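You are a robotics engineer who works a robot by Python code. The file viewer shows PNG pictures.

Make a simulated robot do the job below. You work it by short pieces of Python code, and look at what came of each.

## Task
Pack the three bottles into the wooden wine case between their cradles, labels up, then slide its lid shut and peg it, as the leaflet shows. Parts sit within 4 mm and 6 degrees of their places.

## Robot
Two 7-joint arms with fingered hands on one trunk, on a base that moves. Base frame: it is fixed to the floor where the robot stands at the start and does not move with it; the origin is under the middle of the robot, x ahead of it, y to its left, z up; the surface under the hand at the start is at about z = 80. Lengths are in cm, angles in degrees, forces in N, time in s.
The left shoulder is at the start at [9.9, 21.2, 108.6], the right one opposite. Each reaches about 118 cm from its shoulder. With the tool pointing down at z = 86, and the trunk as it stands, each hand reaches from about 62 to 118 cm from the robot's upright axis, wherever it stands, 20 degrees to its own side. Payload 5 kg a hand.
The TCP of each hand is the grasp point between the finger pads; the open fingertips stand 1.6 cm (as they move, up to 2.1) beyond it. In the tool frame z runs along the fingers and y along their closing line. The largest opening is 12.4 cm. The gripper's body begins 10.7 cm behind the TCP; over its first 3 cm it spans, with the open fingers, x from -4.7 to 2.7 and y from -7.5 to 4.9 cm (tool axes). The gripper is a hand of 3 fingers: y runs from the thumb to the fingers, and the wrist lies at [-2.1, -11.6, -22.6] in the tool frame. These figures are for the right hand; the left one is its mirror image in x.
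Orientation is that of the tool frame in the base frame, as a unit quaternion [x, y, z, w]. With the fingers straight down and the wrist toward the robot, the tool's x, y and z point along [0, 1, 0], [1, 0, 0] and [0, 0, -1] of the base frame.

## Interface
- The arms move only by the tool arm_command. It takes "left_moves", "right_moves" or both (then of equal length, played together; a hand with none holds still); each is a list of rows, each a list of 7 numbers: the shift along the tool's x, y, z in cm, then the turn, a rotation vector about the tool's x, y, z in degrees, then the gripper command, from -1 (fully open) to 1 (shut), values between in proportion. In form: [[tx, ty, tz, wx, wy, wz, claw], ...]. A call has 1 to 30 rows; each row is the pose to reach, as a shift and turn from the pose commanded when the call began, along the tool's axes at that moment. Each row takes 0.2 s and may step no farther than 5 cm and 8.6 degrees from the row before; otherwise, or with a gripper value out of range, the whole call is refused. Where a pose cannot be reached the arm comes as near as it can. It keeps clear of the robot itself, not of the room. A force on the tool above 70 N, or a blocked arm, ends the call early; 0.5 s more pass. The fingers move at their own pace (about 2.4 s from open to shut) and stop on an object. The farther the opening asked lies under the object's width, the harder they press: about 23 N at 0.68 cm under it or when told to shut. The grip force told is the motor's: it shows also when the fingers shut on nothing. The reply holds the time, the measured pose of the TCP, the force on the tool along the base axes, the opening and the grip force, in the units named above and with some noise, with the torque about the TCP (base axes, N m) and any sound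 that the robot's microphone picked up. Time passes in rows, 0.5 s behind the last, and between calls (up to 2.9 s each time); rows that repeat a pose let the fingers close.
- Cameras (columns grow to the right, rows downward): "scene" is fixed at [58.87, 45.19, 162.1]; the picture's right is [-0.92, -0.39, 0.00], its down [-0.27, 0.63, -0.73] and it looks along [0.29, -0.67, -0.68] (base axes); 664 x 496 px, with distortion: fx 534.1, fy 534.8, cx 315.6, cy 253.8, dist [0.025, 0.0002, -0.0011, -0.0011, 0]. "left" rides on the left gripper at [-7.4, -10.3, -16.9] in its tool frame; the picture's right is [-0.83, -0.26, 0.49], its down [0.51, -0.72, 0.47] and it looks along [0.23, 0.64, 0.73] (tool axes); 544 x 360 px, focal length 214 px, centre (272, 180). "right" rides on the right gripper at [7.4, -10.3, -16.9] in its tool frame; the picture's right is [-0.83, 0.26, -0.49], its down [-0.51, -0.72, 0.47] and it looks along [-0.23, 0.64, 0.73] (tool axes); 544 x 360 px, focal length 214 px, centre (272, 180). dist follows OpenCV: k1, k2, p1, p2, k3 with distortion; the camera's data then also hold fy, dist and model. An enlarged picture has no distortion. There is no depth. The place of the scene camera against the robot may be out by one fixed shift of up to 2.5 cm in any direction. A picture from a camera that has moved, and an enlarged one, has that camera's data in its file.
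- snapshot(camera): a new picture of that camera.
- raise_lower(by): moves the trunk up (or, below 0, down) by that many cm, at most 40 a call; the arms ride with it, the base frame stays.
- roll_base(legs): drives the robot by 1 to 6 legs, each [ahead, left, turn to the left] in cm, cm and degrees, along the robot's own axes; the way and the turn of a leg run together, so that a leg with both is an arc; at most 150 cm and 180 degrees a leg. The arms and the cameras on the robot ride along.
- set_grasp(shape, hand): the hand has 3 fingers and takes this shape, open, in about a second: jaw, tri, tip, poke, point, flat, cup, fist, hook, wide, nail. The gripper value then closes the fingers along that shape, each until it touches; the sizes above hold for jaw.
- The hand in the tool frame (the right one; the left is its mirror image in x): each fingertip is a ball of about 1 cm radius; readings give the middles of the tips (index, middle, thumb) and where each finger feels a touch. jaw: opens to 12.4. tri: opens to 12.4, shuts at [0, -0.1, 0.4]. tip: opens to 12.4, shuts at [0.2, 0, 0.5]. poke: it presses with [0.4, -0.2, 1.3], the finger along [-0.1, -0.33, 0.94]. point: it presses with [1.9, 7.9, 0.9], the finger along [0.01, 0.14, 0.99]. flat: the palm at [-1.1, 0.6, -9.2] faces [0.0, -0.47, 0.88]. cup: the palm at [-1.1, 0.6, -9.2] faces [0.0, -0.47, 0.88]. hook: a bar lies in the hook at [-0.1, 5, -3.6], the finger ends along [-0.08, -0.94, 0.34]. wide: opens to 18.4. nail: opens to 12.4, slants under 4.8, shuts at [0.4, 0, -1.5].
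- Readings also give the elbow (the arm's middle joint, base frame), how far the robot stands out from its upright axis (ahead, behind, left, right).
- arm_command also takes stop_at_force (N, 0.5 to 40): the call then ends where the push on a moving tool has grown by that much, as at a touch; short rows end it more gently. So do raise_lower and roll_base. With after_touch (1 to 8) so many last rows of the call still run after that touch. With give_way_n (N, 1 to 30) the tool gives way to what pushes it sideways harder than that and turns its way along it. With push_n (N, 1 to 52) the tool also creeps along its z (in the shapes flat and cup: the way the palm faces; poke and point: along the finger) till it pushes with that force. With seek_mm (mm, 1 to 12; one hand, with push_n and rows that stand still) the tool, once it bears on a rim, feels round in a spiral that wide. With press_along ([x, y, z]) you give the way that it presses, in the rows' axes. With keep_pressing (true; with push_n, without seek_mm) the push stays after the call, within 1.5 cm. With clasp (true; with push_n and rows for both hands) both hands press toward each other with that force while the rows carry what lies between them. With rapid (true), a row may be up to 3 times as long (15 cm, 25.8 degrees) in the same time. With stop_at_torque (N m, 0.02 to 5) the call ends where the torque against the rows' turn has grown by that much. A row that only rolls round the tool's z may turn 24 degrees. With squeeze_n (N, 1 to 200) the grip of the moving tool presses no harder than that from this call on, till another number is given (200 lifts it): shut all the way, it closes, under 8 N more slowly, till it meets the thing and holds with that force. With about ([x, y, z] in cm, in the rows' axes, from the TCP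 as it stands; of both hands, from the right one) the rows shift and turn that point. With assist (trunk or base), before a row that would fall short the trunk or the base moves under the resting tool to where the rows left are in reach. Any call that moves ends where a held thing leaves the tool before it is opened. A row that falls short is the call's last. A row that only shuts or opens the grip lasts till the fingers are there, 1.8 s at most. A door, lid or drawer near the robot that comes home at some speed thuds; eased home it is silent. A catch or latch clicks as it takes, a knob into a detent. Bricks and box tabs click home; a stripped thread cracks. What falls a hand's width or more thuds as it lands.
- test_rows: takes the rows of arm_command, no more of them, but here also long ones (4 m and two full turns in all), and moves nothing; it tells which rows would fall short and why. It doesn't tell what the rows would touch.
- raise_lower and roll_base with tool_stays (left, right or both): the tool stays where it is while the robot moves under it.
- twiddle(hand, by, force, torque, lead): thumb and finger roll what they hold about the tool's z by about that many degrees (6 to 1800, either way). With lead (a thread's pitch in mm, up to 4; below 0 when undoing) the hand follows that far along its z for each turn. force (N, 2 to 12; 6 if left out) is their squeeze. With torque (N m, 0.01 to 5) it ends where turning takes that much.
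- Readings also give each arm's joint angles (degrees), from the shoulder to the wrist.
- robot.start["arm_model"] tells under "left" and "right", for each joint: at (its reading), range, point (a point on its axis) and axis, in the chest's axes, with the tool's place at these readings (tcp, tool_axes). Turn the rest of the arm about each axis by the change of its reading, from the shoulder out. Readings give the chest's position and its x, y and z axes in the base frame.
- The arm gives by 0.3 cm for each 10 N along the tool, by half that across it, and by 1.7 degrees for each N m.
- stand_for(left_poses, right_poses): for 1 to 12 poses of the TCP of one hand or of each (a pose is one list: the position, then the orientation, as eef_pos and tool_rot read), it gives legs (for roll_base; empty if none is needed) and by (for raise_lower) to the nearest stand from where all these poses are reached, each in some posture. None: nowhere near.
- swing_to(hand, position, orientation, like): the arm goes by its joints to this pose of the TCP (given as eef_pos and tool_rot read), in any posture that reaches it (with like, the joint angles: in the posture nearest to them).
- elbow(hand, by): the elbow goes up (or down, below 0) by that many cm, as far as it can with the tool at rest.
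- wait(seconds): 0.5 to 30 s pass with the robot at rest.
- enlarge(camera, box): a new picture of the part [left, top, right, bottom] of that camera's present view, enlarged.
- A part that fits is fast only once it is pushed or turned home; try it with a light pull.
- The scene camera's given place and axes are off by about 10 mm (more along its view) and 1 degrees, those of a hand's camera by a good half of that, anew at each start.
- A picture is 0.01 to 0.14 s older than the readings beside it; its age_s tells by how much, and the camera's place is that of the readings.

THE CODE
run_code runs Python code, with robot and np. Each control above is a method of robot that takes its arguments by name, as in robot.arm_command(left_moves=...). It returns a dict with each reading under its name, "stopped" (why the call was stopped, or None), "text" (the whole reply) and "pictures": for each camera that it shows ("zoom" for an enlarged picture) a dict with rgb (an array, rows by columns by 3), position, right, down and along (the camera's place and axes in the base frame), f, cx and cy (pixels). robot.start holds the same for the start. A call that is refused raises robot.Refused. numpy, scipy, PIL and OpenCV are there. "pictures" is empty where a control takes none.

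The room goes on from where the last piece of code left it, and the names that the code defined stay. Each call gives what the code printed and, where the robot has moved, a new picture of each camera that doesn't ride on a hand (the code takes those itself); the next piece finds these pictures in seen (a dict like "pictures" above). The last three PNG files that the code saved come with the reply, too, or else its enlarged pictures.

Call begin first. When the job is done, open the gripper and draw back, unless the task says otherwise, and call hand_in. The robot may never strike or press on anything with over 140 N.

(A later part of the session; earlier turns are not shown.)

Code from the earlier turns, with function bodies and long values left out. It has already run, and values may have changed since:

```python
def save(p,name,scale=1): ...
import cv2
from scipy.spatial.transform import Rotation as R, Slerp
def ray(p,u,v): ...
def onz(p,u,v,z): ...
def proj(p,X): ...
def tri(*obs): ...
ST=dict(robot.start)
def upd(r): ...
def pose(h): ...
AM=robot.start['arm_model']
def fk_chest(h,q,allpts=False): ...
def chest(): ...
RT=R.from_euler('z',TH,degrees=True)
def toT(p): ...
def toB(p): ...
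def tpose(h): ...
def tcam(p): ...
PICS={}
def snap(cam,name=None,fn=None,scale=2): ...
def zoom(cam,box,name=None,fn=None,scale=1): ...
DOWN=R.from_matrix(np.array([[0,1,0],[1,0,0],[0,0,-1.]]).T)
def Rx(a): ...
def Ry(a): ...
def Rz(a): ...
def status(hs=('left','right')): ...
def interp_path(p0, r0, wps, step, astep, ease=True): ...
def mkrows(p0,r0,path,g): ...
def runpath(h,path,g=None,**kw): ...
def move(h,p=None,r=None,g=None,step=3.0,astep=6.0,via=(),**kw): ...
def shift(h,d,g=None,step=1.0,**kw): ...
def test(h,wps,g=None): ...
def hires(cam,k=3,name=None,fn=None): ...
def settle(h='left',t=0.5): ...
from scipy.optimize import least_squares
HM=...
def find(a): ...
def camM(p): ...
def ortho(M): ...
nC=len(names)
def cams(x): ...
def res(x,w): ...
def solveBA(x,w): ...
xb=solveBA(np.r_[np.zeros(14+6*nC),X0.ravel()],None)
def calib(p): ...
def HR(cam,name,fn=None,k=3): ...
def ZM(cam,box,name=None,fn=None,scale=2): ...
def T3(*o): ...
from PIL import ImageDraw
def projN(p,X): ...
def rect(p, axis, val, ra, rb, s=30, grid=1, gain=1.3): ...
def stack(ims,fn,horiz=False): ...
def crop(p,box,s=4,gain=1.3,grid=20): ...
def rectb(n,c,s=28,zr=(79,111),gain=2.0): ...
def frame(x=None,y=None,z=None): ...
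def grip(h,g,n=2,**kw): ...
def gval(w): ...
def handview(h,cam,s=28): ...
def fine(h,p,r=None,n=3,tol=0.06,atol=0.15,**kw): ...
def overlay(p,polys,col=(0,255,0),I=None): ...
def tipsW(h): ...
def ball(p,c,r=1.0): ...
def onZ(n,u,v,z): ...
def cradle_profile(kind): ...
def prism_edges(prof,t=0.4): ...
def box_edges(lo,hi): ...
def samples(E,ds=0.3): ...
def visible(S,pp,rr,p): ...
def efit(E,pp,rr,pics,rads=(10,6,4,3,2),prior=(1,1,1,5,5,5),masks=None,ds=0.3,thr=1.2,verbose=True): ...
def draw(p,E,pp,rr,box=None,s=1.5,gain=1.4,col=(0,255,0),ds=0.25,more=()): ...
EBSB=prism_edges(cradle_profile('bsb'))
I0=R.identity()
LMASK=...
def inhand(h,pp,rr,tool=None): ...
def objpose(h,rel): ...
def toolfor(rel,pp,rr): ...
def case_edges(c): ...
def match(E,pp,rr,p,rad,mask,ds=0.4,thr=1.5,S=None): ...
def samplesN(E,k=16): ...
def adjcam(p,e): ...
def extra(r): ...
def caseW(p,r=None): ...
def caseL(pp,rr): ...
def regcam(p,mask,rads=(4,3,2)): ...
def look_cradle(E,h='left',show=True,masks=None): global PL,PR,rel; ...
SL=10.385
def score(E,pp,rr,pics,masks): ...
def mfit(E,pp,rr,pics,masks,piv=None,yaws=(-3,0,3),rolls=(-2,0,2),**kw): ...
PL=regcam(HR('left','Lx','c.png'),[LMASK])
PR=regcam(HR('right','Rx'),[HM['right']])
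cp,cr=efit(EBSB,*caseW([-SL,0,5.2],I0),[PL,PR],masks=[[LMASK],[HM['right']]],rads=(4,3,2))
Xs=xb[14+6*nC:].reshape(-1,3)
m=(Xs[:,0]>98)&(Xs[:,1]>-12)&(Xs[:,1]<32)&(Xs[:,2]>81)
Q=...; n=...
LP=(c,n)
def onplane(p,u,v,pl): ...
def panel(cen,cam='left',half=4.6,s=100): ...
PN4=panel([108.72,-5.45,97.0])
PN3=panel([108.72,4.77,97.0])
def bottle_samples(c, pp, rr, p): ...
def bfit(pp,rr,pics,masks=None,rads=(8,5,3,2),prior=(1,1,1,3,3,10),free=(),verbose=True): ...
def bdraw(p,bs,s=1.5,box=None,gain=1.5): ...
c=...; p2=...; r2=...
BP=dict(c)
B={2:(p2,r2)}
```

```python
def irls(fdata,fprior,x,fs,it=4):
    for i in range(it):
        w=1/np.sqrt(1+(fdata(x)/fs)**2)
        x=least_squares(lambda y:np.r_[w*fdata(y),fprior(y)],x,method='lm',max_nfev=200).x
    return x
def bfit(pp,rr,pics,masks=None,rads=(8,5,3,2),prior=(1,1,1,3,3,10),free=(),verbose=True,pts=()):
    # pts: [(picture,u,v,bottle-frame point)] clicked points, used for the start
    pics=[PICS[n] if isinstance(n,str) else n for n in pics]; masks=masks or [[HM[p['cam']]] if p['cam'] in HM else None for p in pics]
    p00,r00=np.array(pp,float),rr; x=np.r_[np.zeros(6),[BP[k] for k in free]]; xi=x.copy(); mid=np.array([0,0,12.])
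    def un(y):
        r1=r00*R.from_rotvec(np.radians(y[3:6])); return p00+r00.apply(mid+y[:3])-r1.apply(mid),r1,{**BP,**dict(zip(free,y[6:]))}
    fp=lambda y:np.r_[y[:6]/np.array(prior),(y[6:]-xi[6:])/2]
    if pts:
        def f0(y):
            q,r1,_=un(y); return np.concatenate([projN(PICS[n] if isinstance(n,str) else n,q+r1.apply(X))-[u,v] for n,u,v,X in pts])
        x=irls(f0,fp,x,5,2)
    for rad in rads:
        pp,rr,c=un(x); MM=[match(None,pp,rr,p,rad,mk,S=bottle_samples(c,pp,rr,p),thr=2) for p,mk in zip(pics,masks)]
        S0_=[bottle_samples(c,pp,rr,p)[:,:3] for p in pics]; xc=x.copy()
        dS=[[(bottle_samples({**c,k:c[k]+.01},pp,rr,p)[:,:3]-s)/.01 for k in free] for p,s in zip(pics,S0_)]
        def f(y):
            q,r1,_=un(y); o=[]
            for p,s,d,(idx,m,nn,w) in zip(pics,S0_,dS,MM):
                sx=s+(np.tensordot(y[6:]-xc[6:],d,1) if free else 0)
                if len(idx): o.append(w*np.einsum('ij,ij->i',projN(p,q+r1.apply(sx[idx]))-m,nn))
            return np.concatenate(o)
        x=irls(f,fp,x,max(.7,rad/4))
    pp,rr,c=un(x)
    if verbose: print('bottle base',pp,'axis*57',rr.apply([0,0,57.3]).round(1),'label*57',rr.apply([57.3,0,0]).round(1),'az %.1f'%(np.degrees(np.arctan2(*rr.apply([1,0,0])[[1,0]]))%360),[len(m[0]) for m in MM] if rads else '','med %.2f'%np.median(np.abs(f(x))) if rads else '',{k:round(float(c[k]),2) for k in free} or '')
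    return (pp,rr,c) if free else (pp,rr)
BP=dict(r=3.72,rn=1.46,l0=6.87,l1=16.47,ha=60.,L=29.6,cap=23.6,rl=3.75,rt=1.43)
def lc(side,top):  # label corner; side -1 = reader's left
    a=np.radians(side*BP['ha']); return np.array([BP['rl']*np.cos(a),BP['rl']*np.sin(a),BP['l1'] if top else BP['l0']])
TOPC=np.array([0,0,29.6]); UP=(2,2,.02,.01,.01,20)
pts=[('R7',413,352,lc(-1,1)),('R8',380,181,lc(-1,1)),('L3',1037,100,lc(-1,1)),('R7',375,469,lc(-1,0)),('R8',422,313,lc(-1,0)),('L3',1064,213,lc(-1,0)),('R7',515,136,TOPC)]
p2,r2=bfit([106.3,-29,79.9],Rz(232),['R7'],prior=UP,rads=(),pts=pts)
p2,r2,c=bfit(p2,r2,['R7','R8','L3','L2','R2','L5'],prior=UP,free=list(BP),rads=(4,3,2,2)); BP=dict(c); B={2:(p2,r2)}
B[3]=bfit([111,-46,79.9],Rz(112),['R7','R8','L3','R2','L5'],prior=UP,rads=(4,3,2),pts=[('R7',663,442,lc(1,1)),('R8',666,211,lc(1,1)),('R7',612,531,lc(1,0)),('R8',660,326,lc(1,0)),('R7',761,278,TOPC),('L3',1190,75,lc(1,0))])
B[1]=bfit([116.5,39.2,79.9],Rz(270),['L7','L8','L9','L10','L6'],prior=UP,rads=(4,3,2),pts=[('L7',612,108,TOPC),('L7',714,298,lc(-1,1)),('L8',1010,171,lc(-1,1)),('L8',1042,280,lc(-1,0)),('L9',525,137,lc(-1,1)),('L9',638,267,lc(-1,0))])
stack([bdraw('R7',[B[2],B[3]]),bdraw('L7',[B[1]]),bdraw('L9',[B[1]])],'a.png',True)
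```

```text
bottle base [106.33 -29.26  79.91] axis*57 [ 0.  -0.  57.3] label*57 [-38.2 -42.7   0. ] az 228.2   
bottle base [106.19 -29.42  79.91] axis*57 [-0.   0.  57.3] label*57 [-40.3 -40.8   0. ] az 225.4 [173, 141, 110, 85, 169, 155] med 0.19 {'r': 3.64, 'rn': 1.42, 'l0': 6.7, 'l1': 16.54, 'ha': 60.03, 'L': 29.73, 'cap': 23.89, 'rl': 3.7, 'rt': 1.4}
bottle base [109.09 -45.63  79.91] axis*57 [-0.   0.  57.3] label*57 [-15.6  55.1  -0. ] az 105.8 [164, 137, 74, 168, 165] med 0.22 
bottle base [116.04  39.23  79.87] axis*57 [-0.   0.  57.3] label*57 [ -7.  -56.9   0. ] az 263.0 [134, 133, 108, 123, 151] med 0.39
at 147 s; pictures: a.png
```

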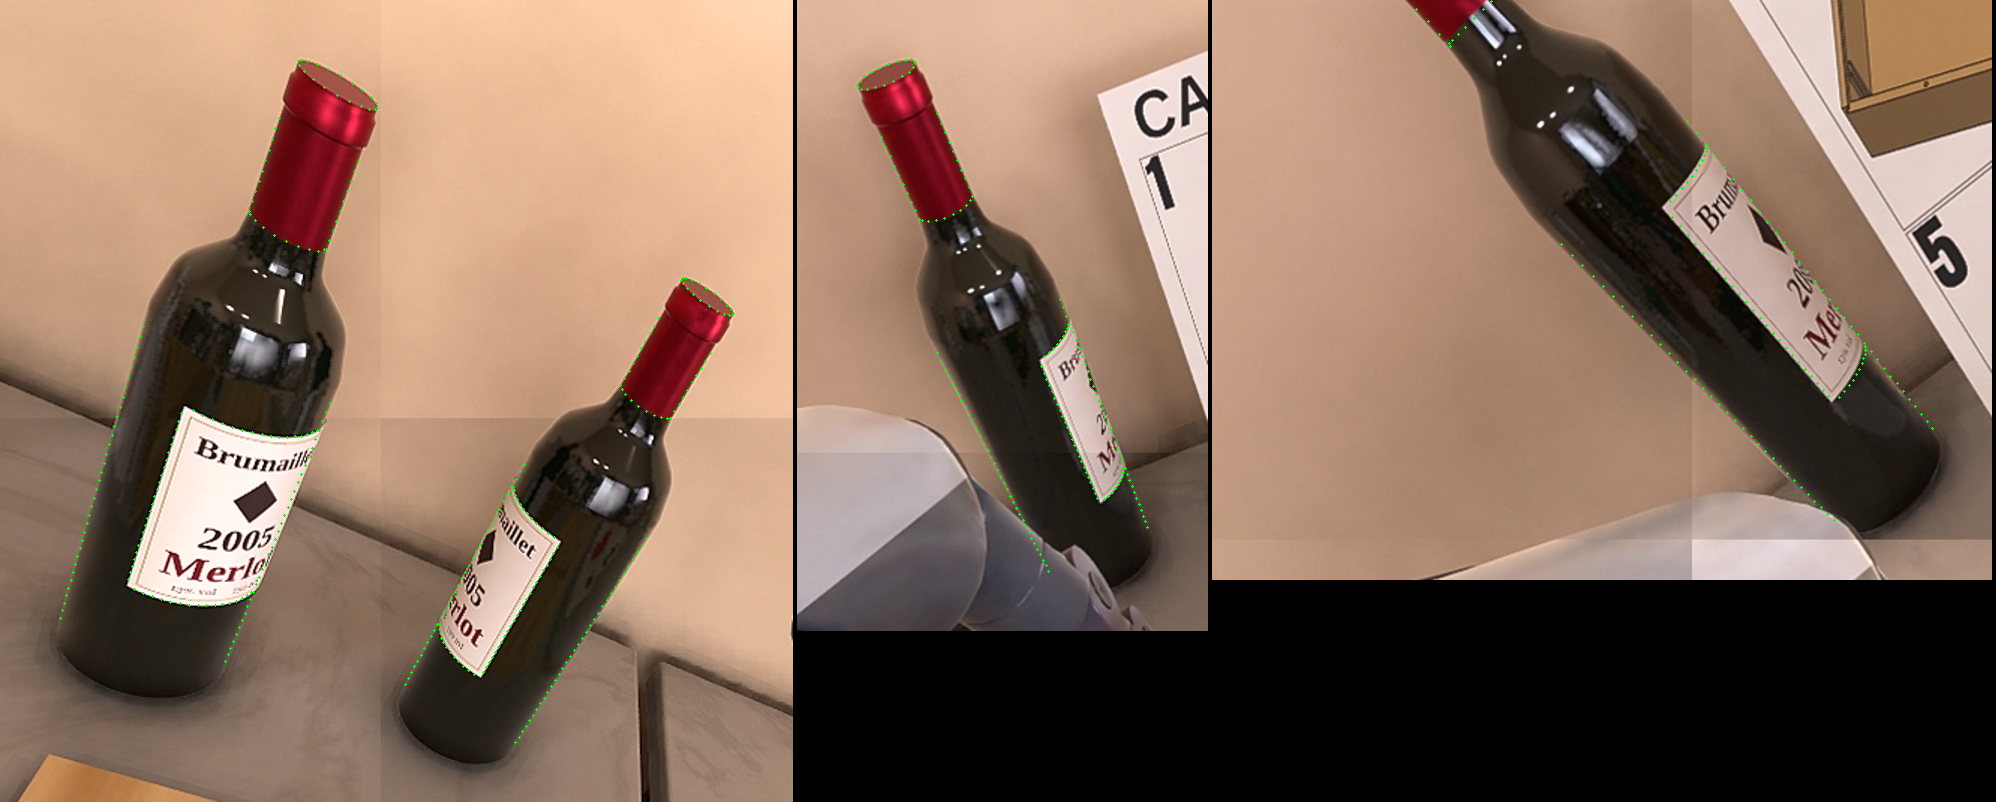

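```python
move('left',[72,14,106],DOWN,g=-1); move('right',[66,-38,108],DOWN)
r=upd(robot.roll_base(legs=[[0,-45,0]])); extra(r); status()
print(ST['robot x, y, heading'],toT([*ST['robot x, y, heading'][:2],0]),ST['stands out'])
PL=HR('left','Lx','a.png'); PR=HR('right','Rx','b.png')
bfit(*B[2],['Lx'],prior=UP,rads=(6,4,3,2)); bfit(*B[3],['Lx'],prior=UP,rads=(6,4,3,2))
def bottle_grasp(h,alpha,psi,s=11.6,shallow=0.4):
    # tool pose in the bottle frame (z: axis from the base, x: label)
    sg=1 if h=='right' else -1
    az=np.radians(180+sg*alpha); z=np.array([np.cos(az),np.sin(az),0]); x=np.array([0,0,sg*1.])
    r0=frame(x=x,z=z); y=r0.apply([0,1,0])
    a=np.radians(psi); z2=z*np.cos(a)+np.array([0,0,-1])*np.sin(a); r1=frame(z=z2,y=y)
    mid=np.array([-0.17*sg,0,0.43])   # centre of the three pads, tool frame
    return np.array([0,0,s])-z*shallow-r1.apply(mid),r1
def compose(a,b): return a[0]+a[1].apply(b[0]),a[1]*b[1]
def inv(a): return -a[1].inv().apply(a[0]),a[1].inv()
AX=5.03
def seat(slot,dz=0,du=0,dv=0):
    # bottle pose for slot +1 left, -1 right, 0 middle
    if slot: return caseW([-14.85+du,8*slot+dv,AX+dz],frame(x=[0,0,1],z=[1,0,0]))
    return caseW([14.85+du,dv,AX+dz],frame(x=[0,0,1],z=[-1,0,0]))
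G=bottle_grasp('left',47,10); gp,gr=compose(B[2],G); print(gp,gr.as_matrix())
pp_,pr_=compose(seat(-1),G); print(pp_,pr_.as_matrix(),pp_+pr_.apply([2.1,-11.6,-22.6]))
back=gr.apply([0,0,-1])
test('left',[(gp+back*16+[0,0,12],gr),(gp+back*14,gr),(gp,gr),(gp+[0,0,16],gr),(gp+[-22,0,20],gr),(pp_+[0,0,18],pr_),(pp_,pr_)])
```

```text
left p [ 72.22 -30.95 105.97] rv/DOWN [-0.09  0.06  0.66] F [-0.3   0.21 -0.1 ] T [ 0.   -0.03 -0.01] open 11.74 grip 0.0
    q [139.5, 49.3, -80.0, 116.5, 72.5, -89.6, 66.3] elbow [ 42.24   9.83 116.92]
right p [ 66.24 -82.96 107.96] rv/DOWN [ 0.19 -0.13  0.66] F [-0.72  0.47  0.9 ] T [ 0.02 -0.   -0.03] open 12.28 grip 0.1
    q [-1.3, 104.9, 60.0, 118.8, 86.4, -74.6, 42.9] elbow [  20.88 -112.03  119.77]
[-16.31, -42.39, -21.0] [  0.44 -45.42   0.  ] [81.7, 29.7, 63.3, 75.4]
bottle base [106.19 -29.31  79.93] axis*57 [-0.   0.  57.3] label*57 [-40.9 -40.2   0. ] az 224.5 [161] med 0.27 
bottle base [109.1  -45.57  79.93] axis*57 [-0.  -0.  57.3] label*57 [-15.4  55.2   0. ] az 105.6 [153] med 0.25 
[105.39 -29.4   91.75] [[-0.17  0.03  0.98]
 [ 0.    1.   -0.03]
 [-0.98 -0.   -0.17]]
[ 76.76 -11.17  85.48] [[-0.99 -0.   -0.17]
 [ 0.12  0.68 -0.72]
 [ 0.12 -0.73 -0.67]] [ 78.62  -2.52 109.38]
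left hand would fall short: row 6, 7 (row 6: joint 2, 6 at its end (1 is at the shoulder); short by 10.8 cm and 56.0 degrees; another posture of the arm reaches the last pose; with assist the robot looks for a place from which the rows are in reach)
left fingertips at the last pose, as now bent (base frame): [[69.5, -34.9, 80.1], [67.4, -33.5, 80.1], [65.3, -43.2, 90.7]]
at 171 s; pictures: scene, a.png, b.png
```

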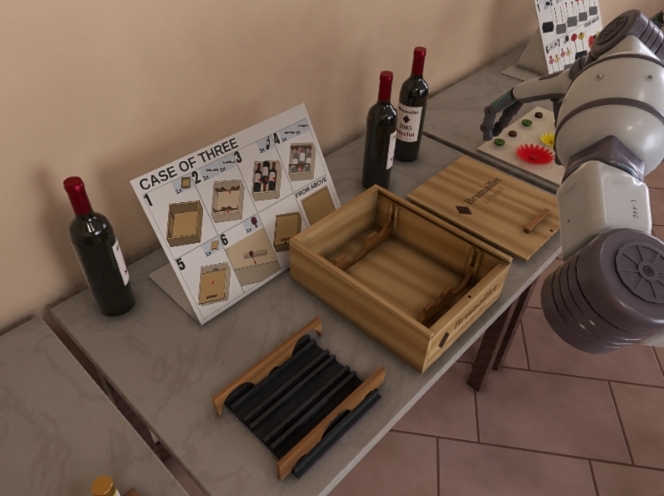

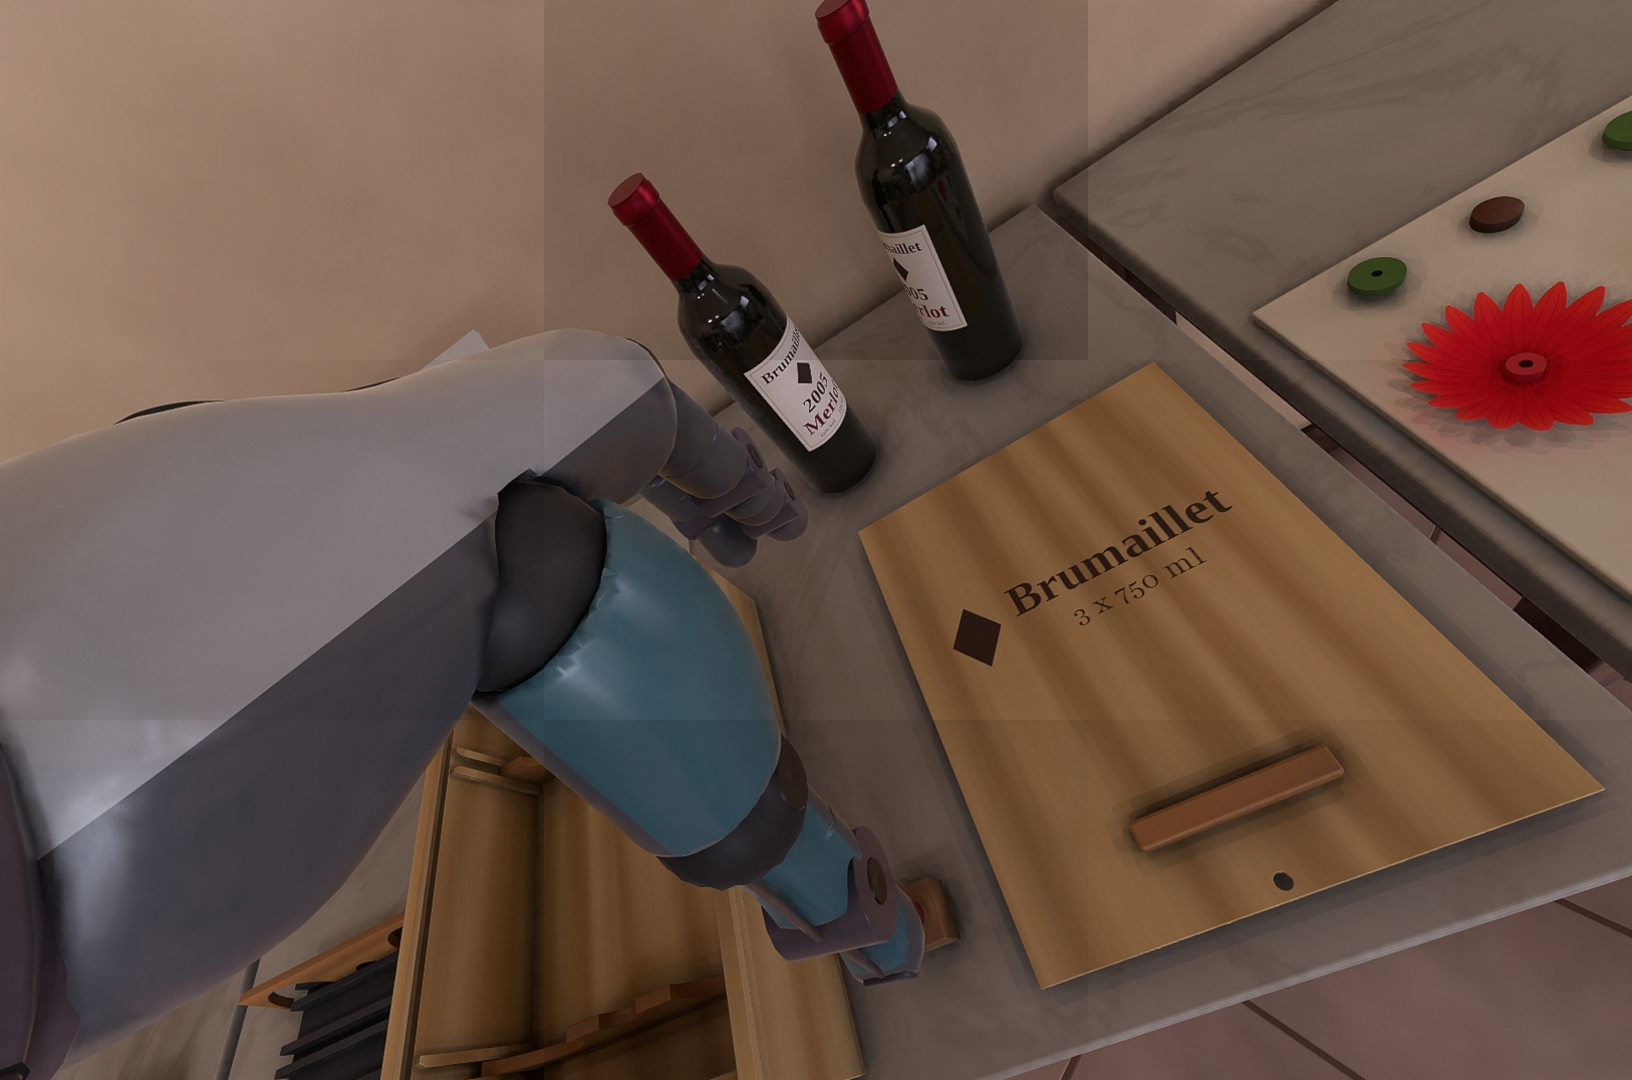

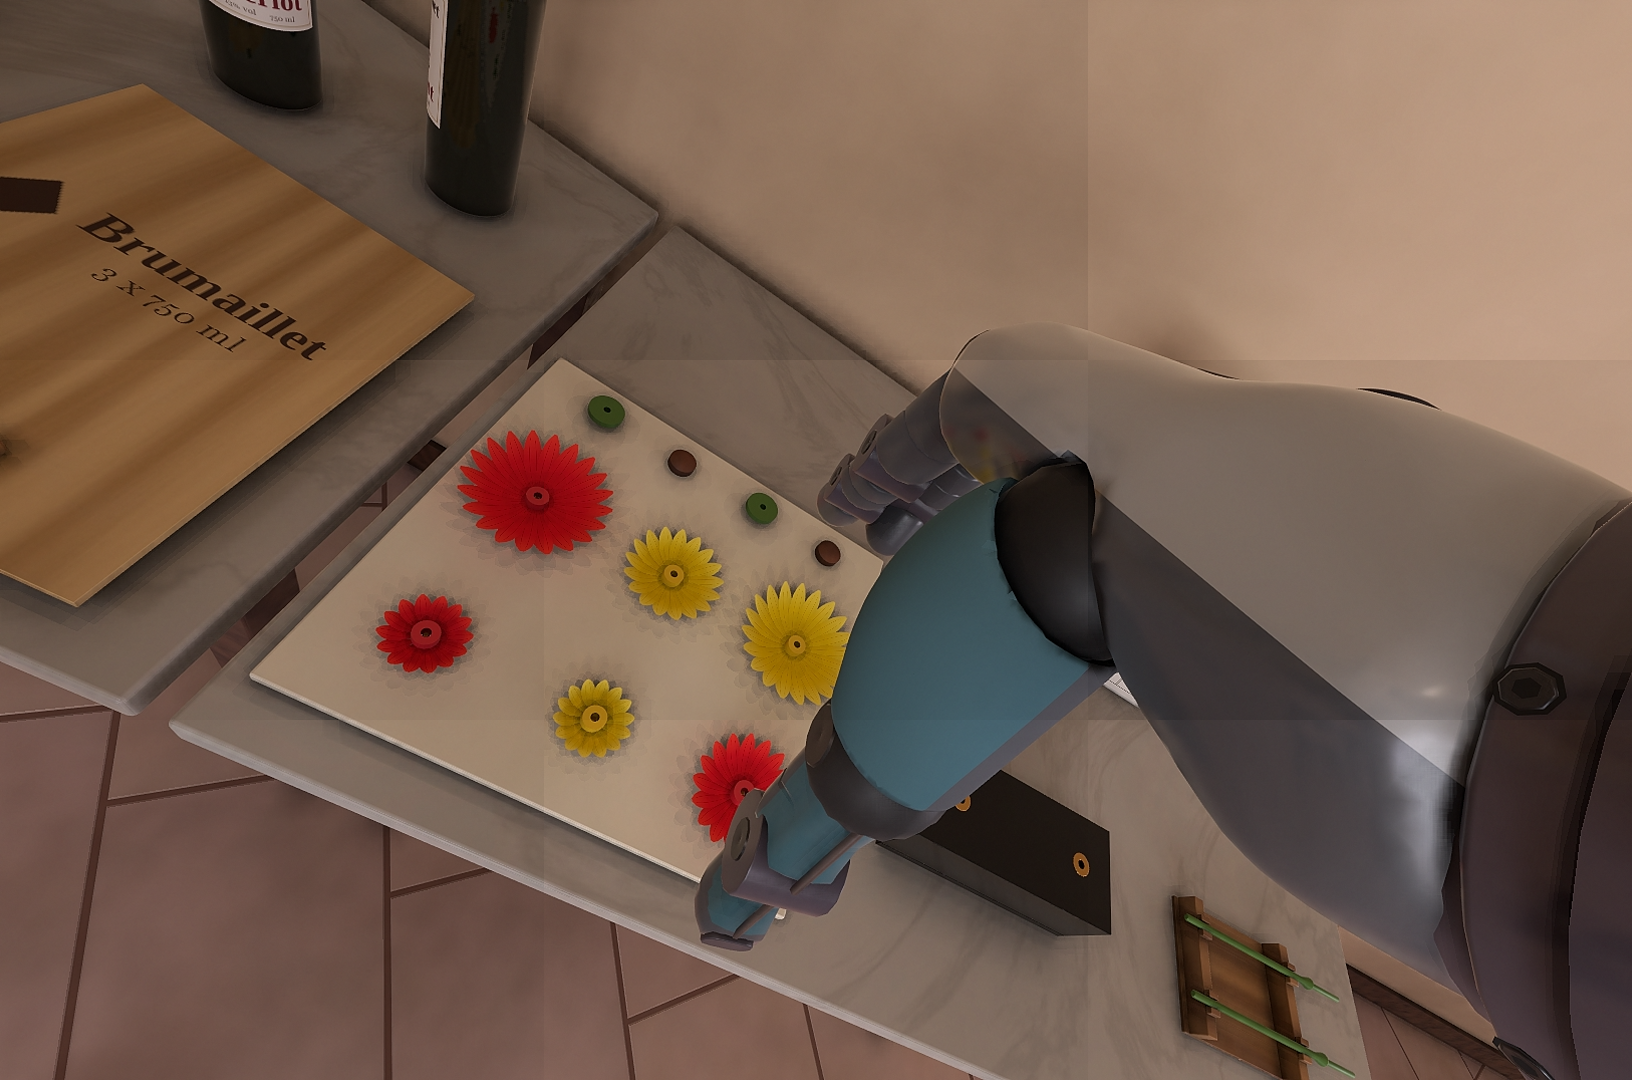

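```python
r=upd(robot.raise_lower(by=20)); extra(r); status(); print(ST['chest position'],ST['chest axes'],ST['trunk travel left (down, up)'],ST['stands out'])
def chestT():
    c,C=chest(); return toT(c),RT.inv().as_matrix()@ortho(C)
def ik(h,p,r,q0,ch=None,it=60):
    c,C=ch or chestT(); lo,hi=np.array(AM[h]['range']).T; q=np.clip(np.array(q0,float),lo,hi); pt=C.T@(np.array(p)-c); Mt=C.T@r.as_matrix()
    for i in range(it):
        P,M,pts,axs=fk_chest(h,q,True); e=np.r_[pt-P,30*R.from_matrix(Mt@M.T).as_rotvec()]
        if np.linalg.norm(e)<0.02: break
        J=np.vstack([np.cross(axs,P-pts).T,30*axs.T]); dq=J.T@np.linalg.solve(J@J.T+4*np.eye(6),e)
        act=((q>=hi-1e-6)&(dq>0))|((q<=lo+1e-6)&(dq<0))
        if act.any(): J=J*(~act); dq=J.T@np.linalg.solve(J@J.T+4*np.eye(6),e)
        dq=np.degrees(dq); dq*=min(1,20/(np.abs(dq).max()+1e-9)); q=np.clip(q+dq,lo,hi)
    return q,np.linalg.norm(e),pts@C.T+c
def postures(h,p,r,ch=None,n=60,show=6,seed=0):
    rng=np.random.default_rng(seed); lo,hi=np.array(AM[h]['range']).T; out=[]
    for i in range(n):
        q,e,pts=ik(h,p,r,lo+(hi-lo)*rng.uniform(.1,.9,7),ch)
        if e<0.05: out.append((np.minimum(q-lo,hi-q).min(),q,pts[3]))
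    out.sort(key=lambda a:-a[0])
    for m,q,el in out[:show]: print('  margin %.0f'%m,q.round(0),'elbow',el.round(0))
    if not out: print('  none')
    return out
for n,(p,r) in dict(pick=(gp,gr),high=(pp_+[0,0,12],pr_),seat=(pp_,pr_)).items(): print(n); postures('left',p,r)
test('left',[(gp+back*16+[0,0,12],gr),(gp+back*14,gr),(gp,gr),(gp+[0,0,16],gr),(gp+[-22,0,20],gr),(pp_+[0,0,14],pr_),(pp_,pr_)])
```

```text
left p [ 72.2  -31.02 125.8 ] rv/DOWN [-0.13  0.22  0.57] F [-0.03  0.63 -0.3 ] T [-0.02  0.01  0.  ] open 11.74 grip 0.1
    q [103.4, 39.9, -51.7, 110.5, 59.1, -105.0, 55.0] elbow [ 44.06   4.57 124.11]
right p [ 66.36 -82.89 127.74] rv/DOWN [0.32 0.06 0.57] F [-0.63  0.5   0.7 ] T [0.01 0.01 0.03] open 12.28 grip 0.1
    q [4.5, 117.8, 30.4, 113.4, 94.6, -58.3, 41.4] elbow [  16.67 -107.68  150.13]
[-12.62, -43.72, 129.43] [[0.8578, -0.3359, -0.389], [0.3647, 0.9311, 0.0001], [0.3621, -0.1419, 0.9213]] [-47.5, 8.9] [81.8, 26.0, 59.0, 72.2]
pick
  margin 23 [ 65.   0. -27.  53. 119.  58. -13.] elbow [ 41. -25.  96.]
  margin 20 [ 64.  -3. -21.  53. 114.  55. -15.] elbow [ 40. -27.  95.]
  margin 15 [ 78.  12. -66.  53. 149.  71.   1.] elbow [ 46. -17. 103.]
  margin 14 [ 63.  -9.  -8.  53. 102.  48. -18.] elbow [ 39. -32.  95.]
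  margin 12 [ 62. -11.  -4.  53.  99.  46. -18.] elbow [ 39. -33.  95.]
  margin 10 [ 62. -11.  -2.  53. -83. -45. 162.] elbow [ 39. -34.  95.]
high
  margin 35 [ 120.   52. -110.   78.  109.  -80.  105.] elbow [ 38.  12. 131.]
  margin 32 [ 116.   53. -104.   78.  -74.   83.  -74.] elbow [ 38.  12. 129.]
  margin 29 [110.  54. -94.  78. 102. -86. 107.] elbow [ 37.  12. 127.]
  margin 28 [110.  54. -94.  78. -79.  87. -73.] elbow [ 37.  12. 127.]
  margin 26 [106.  54. -88.  78.  99. -89. 107.] elbow [ 37.  12. 125.]
  margin 23 [102.  53. -81.  78. -84.  92. -72.] elbow [ 37.  12. 123.]
seat
  margin 41 [ 106.   50. -104.   74.  104.  -74.  103.] elbow [ 39.  11. 124.]
  margin 38 [103.  51. -99.  74. 101. -77. 103.] elbow [ 38.  11. 123.]
  margin 36 [100.  51. -94.  74. -82.  79. -76.] elbow [ 38.  11. 121.]
  margin 36 [ 99.  51. -92.  74.  98. -79. 104.] elbow [ 38.  11. 121.]
  margin 33 [ 95.  51. -85.  74. -86.  82. -76.] elbow [ 37.  11. 119.]
  margin 33 [ 95.  51. -85.  74. -86.  82. -76.] elbow [ 37.  11. 119.]
every row is in reach
left fingertips at the last pose, as now bent (base frame): [[69.6, -34.8, 80.3], [67.6, -33.5, 80.3], [65.5, -43.2, 90.9]]
at 178 s; pictures: scene
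```

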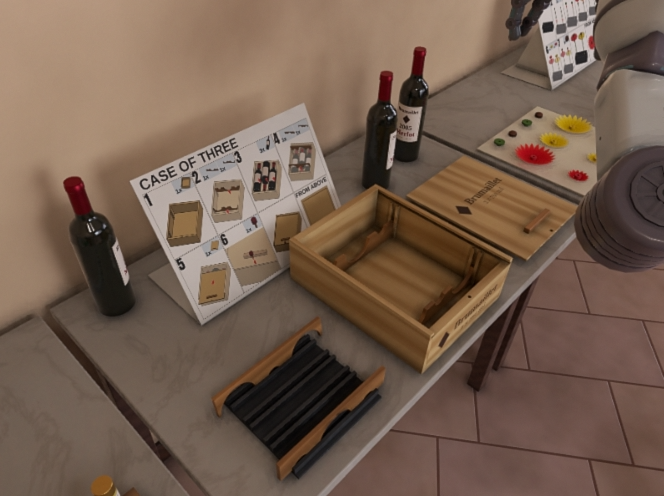

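```python
move('left',gp+back*15+[0,0,12],gr,step=3,astep=6); status('left')
move('right',[76,-76,108],Rz(45)*Ry(-20)*DOWN); status('right')
def armpts(h):
    c,C=chestT(); P,M,pts,axs=fk_chest(h,ST[h+'_joint angles'],True); W=pts@C.T+c
    el,wr=W[3],W[5]; d=(W[4]-wr)/np.linalg.norm(W[4]-wr)
    print(h,'elbow',el.round(0),'wrist',wr.round(1),'bulge',(wr+d*18).round(1),'j6 axis',C@axs[5])
armpts('left'); HR('right','Rx','a.png')
```

```text
left p [ 90.53 -28.77 106.76] rv/DOWN [-62.67 -61.08  72.3 ] F [-0.67 -0.48 -0.7 ] T [-0.04 -0.01  0.02] open 11.74 grip 0.1
    q [66.8, 22.9, -50.4, 96.2, -33.5, -89.6, 156.5] elbow [38.89 -8.1  97.35]
right p [ 76.08 -75.9  108.07] rv/DOWN [  7.6  -18.88  44.5 ] F [0.71 0.39 0.2 ] T [ 0.05 -0.04 -0.01] open 12.28 grip 0.1
    q [-41.6, 112.0, 53.9, 102.6, 127.4, -23.1, -36.6] elbow [  25.7  -109.8   135.57]
left elbow [39. -8. 98.] wrist [ 67.7 -39.8 108.3] bulge [ 56.9 -26.4 103. ] j6 axis [ 0.07 -0.32 -0.95]
at 194 s; pictures: scene, a.png
```

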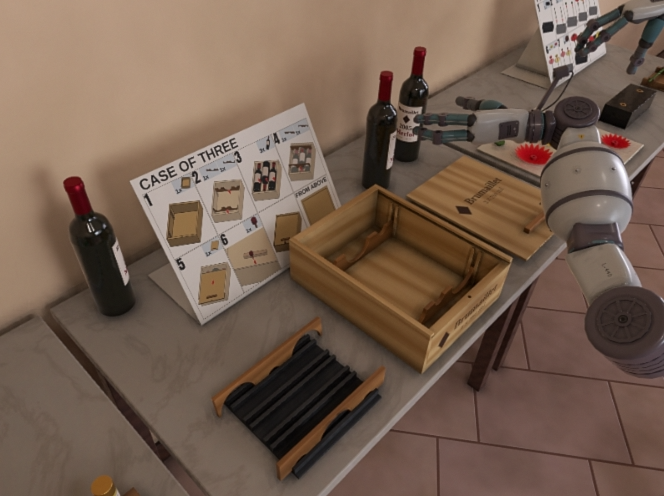

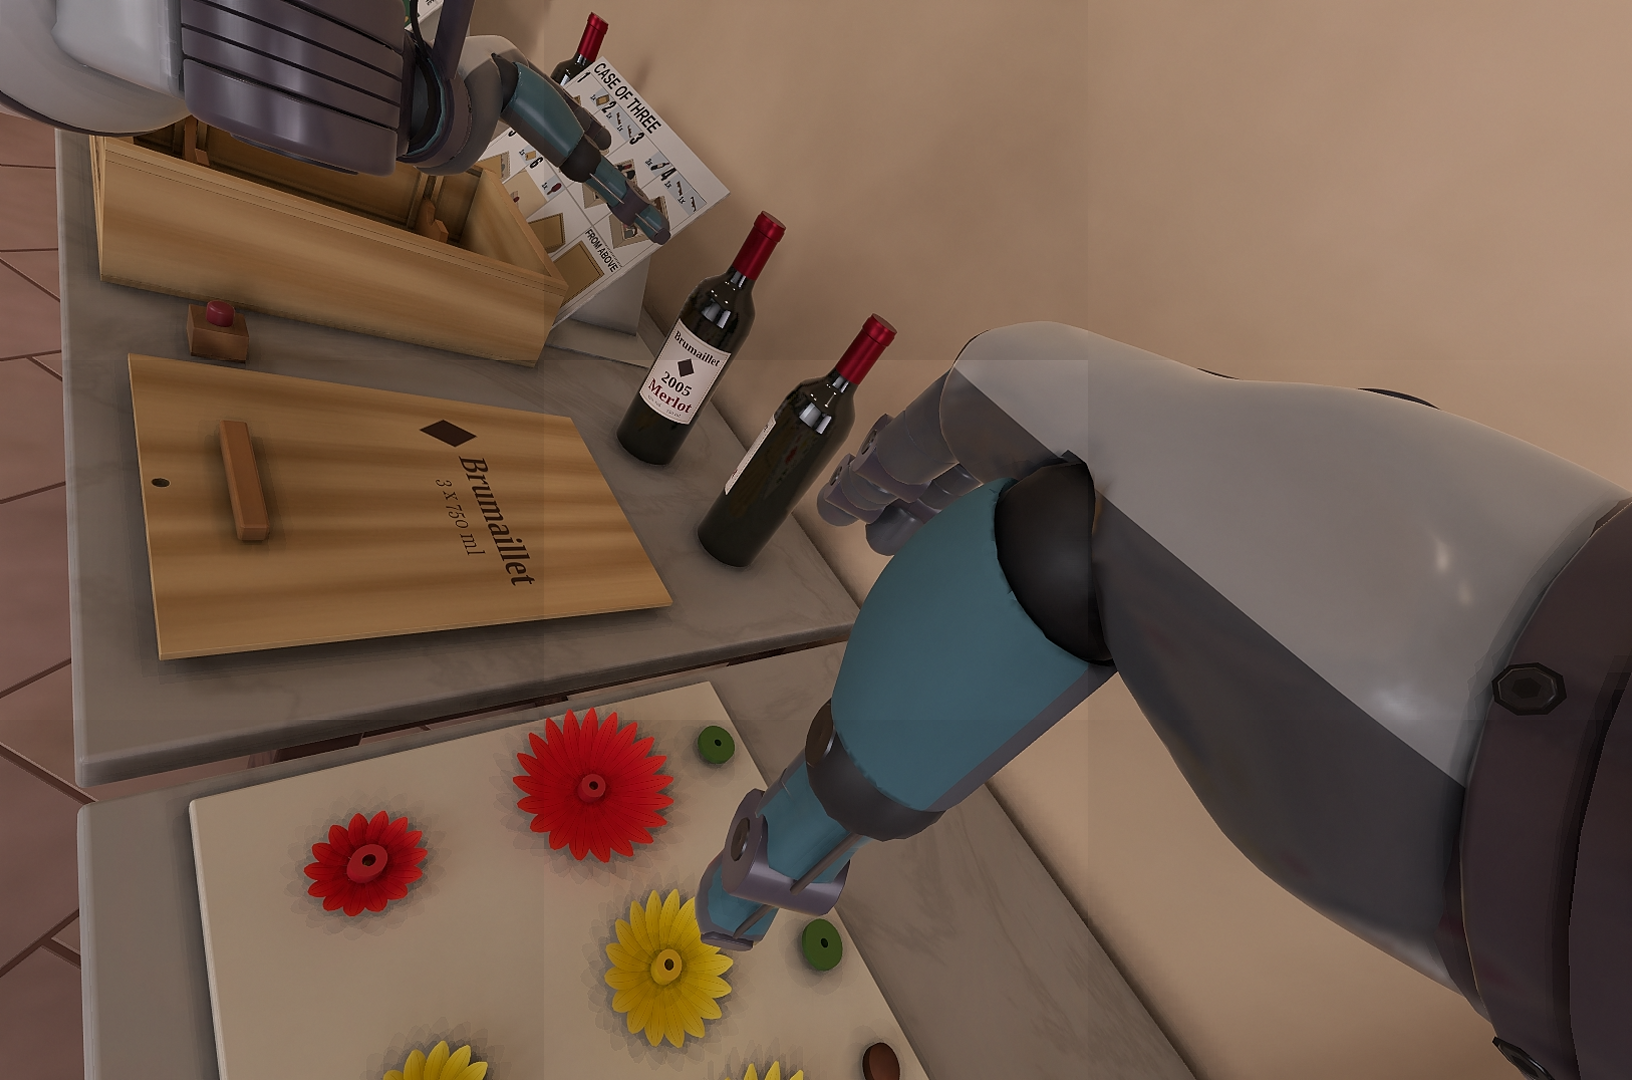

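```python
r=upd(robot.elbow(hand='left',by=22)); extra(r); status('left'); armpts('left')
B[2]=bfit(*B[2],['R7','R8','L3','Lx','Rx','L5'],prior=UP,rads=(4,3,2))
gp,gr=compose(B[2],G); back=gr.apply([0,0,-1])
test('left',[(gp+back*8+[0,0,3],gr),(gp,gr),(gp+[0,0,16],gr),(gp+[-22,0,20],gr),(pp_+[0,0,14],pr_),(pp_,pr_)])
move('left',gp+back*8+[0,0,3],gr,step=2); status('left'); armpts('left')
HR('right','Rx','a.png'); HR('left','Lx','b.png')
```

```text
>> left hand out of reach, approached as far as the arm can: row 1
left p [ 90.61 -28.79 106.63] rv/DOWN [-62.49 -61.05  72.24] F [-0.22  0.56 -0.1 ] T [-0.03  0.02  0.03] open 11.74 grip 0.2
    q [82.7, 30.6, -73.4, 96.2, -18.1, -97.2, 172.2] elbow [ 43.64  -2.5  107.54]
left elbow [ 43.  -3. 108.] wrist [ 67.7 -39.7 108.3] bulge [ 59.  -24.  107.4] j6 axis [-0.09 -0.1  -0.99]
bottle base [106.16 -29.41  79.92] axis*57 [-0.   0.  57.3] label*57 [-40.3 -40.8   0. ] az 225.4 [172, 141, 110, 162, 205, 155] med 0.42 
every row is in reach
left fingertips at the last pose, as now bent (base frame): [[69.4, -35.0, 79.9], [67.4, -33.7, 80.0], [65.4, -43.4, 90.6]]
left p [ 97.42 -29.18  95.97] rv/DOWN [-62.69 -61.1   72.14] F [-0.08 -0.89  1.2 ] T [-0.    0.03 -0.04] open 11.74 grip 0.2
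    q [64.6, 15.2, -47.4, 76.3, -41.4, -76.2, 164.4] elbow [ 38.81 -13.84  95.06]
left elbow [ 39. -14.  95.] wrist [ 74.5 -40.1  97.8] bulge [ 60.7 -28.9  95.5] j6 axis [-0.01 -0.21 -0.98]
at 214 s; pictures: scene, a.png, b.png
```

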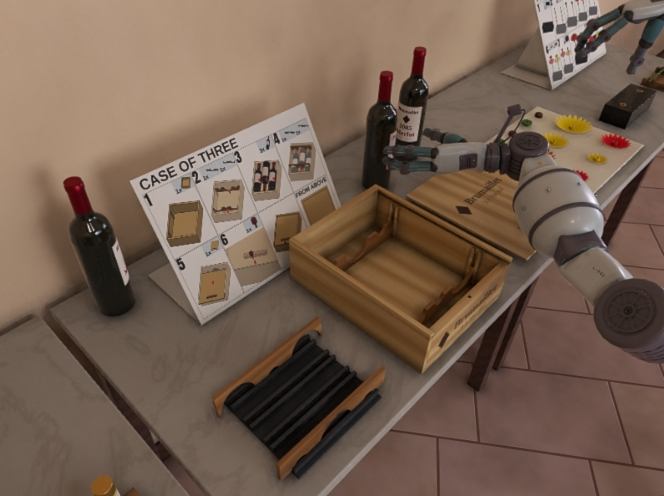

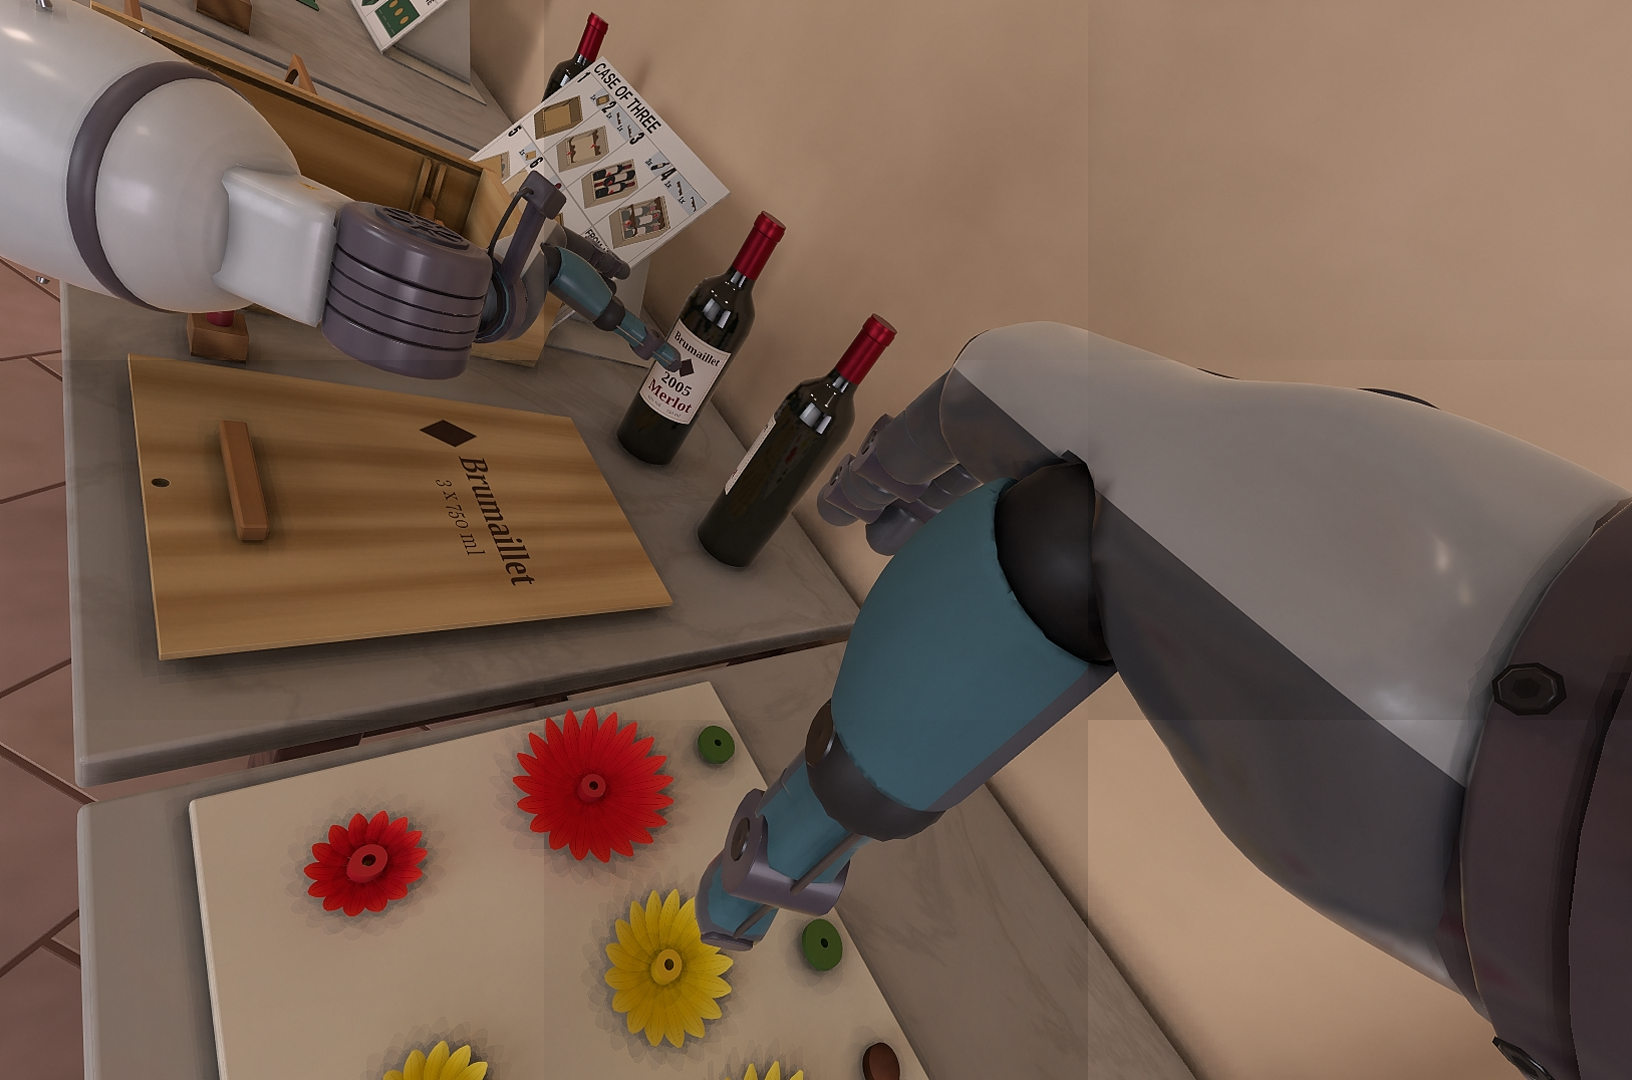

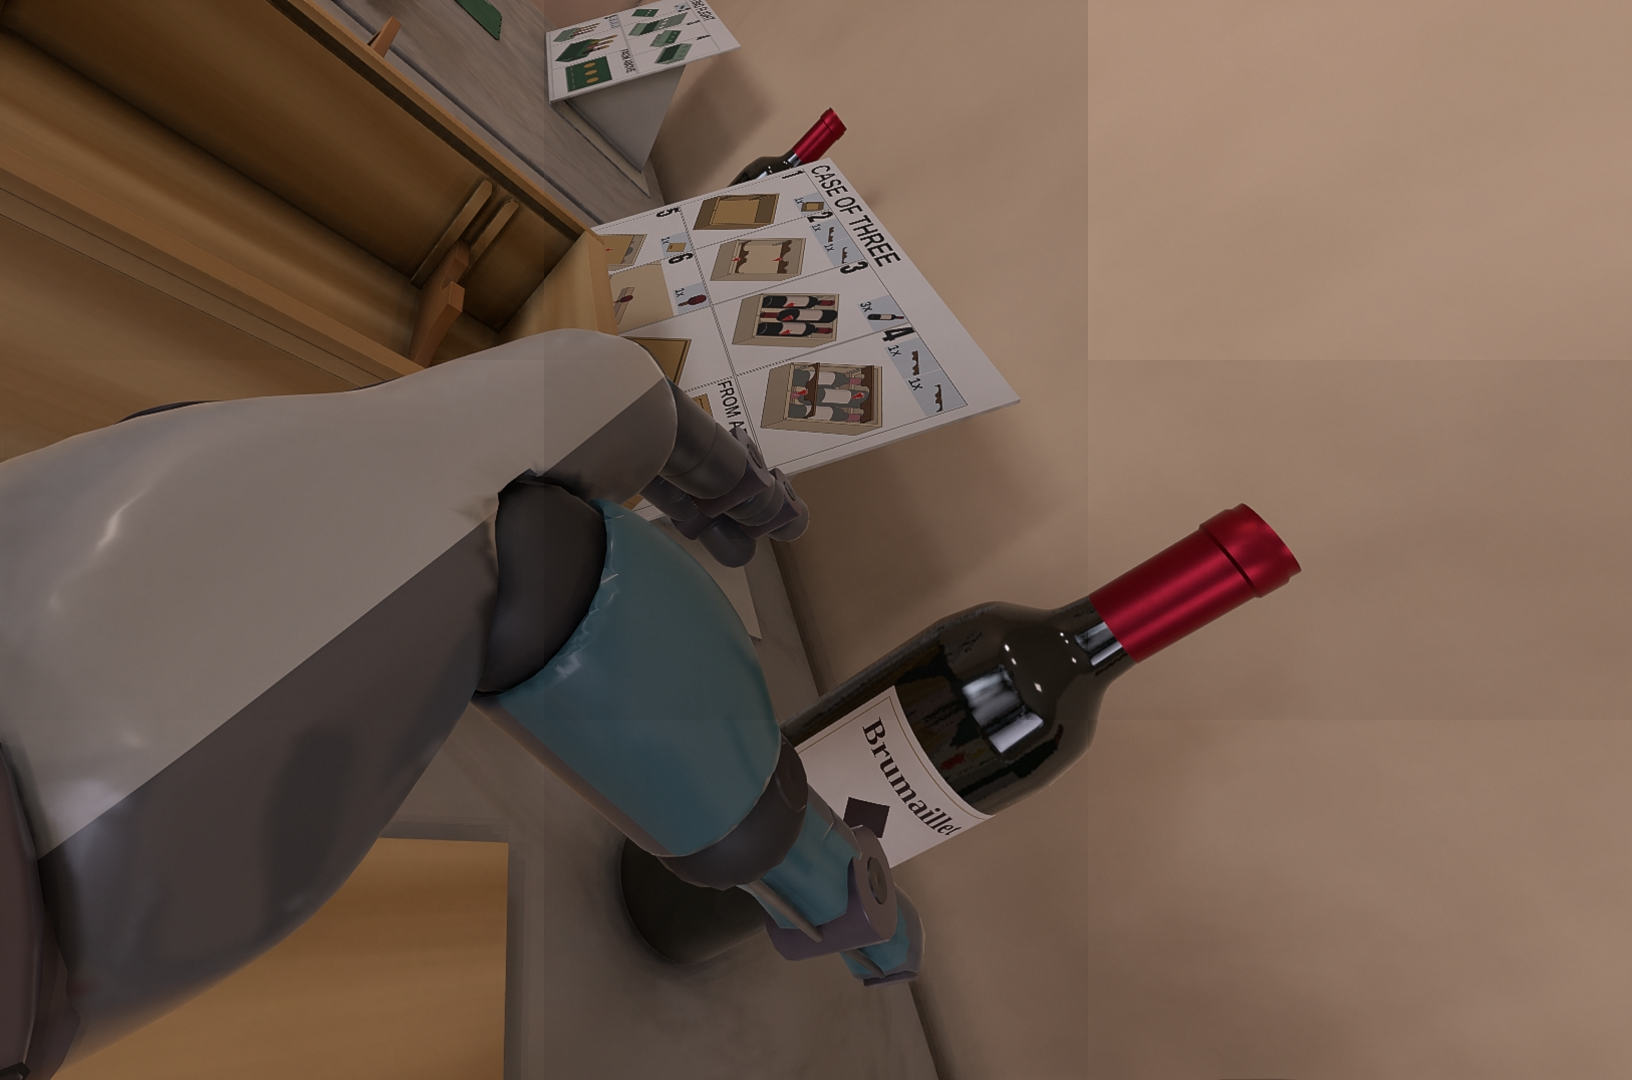

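```python
c,C=chestT(); P,M,pts,axs=fk_chest('left',ST['left_joint angles'],True); W=pts@C.T+c; A=axs@C.T
wr=W[5]; d=-A[4] if (W[4]-wr)@A[4]<0 else A[4]; print(d,W[4],wr,(W[4]-wr)/np.linalg.norm(W[4]-wr))
def circ(c,n,r):
    a=np.cross(n,[0.3,0.2,1]); a/=np.linalg.norm(a); b=np.cross(n,a); return [c+r*(a*np.cos(t)+b*np.sin(t)) for t in np.linspace(0,2*np.pi,40)]
I=overlay('Rx',[circ(wr+d*s,d,r_) for s,r_ in((10,6),(14,7.5),(18,8))]+[circ(wr+A[5]*s,A[5],4.7) for s in(-4.5,4.5)])
I.crop((0,0,700,500)).resize((1400,1000)).save('a.png')
B[2]=bfit(*B[2],['Lx','Rx'],prior=UP,rads=(4,3,2)); bdraw('Lx',[B[2]]).save('b.png')
```

```text
[-0.77  0.63 -0.13] [ 51.39 -21.37  94.03] [ 74.53 -40.14  97.81] [-0.77  0.63 -0.13]
bottle base [106.09 -29.43  79.94] axis*57 [-0.   0.  57.3] label*57 [-41.5 -39.5   0. ] az 223.6 [44, 203] med 0.33
at 214 s; pictures: a.png, b.png
```

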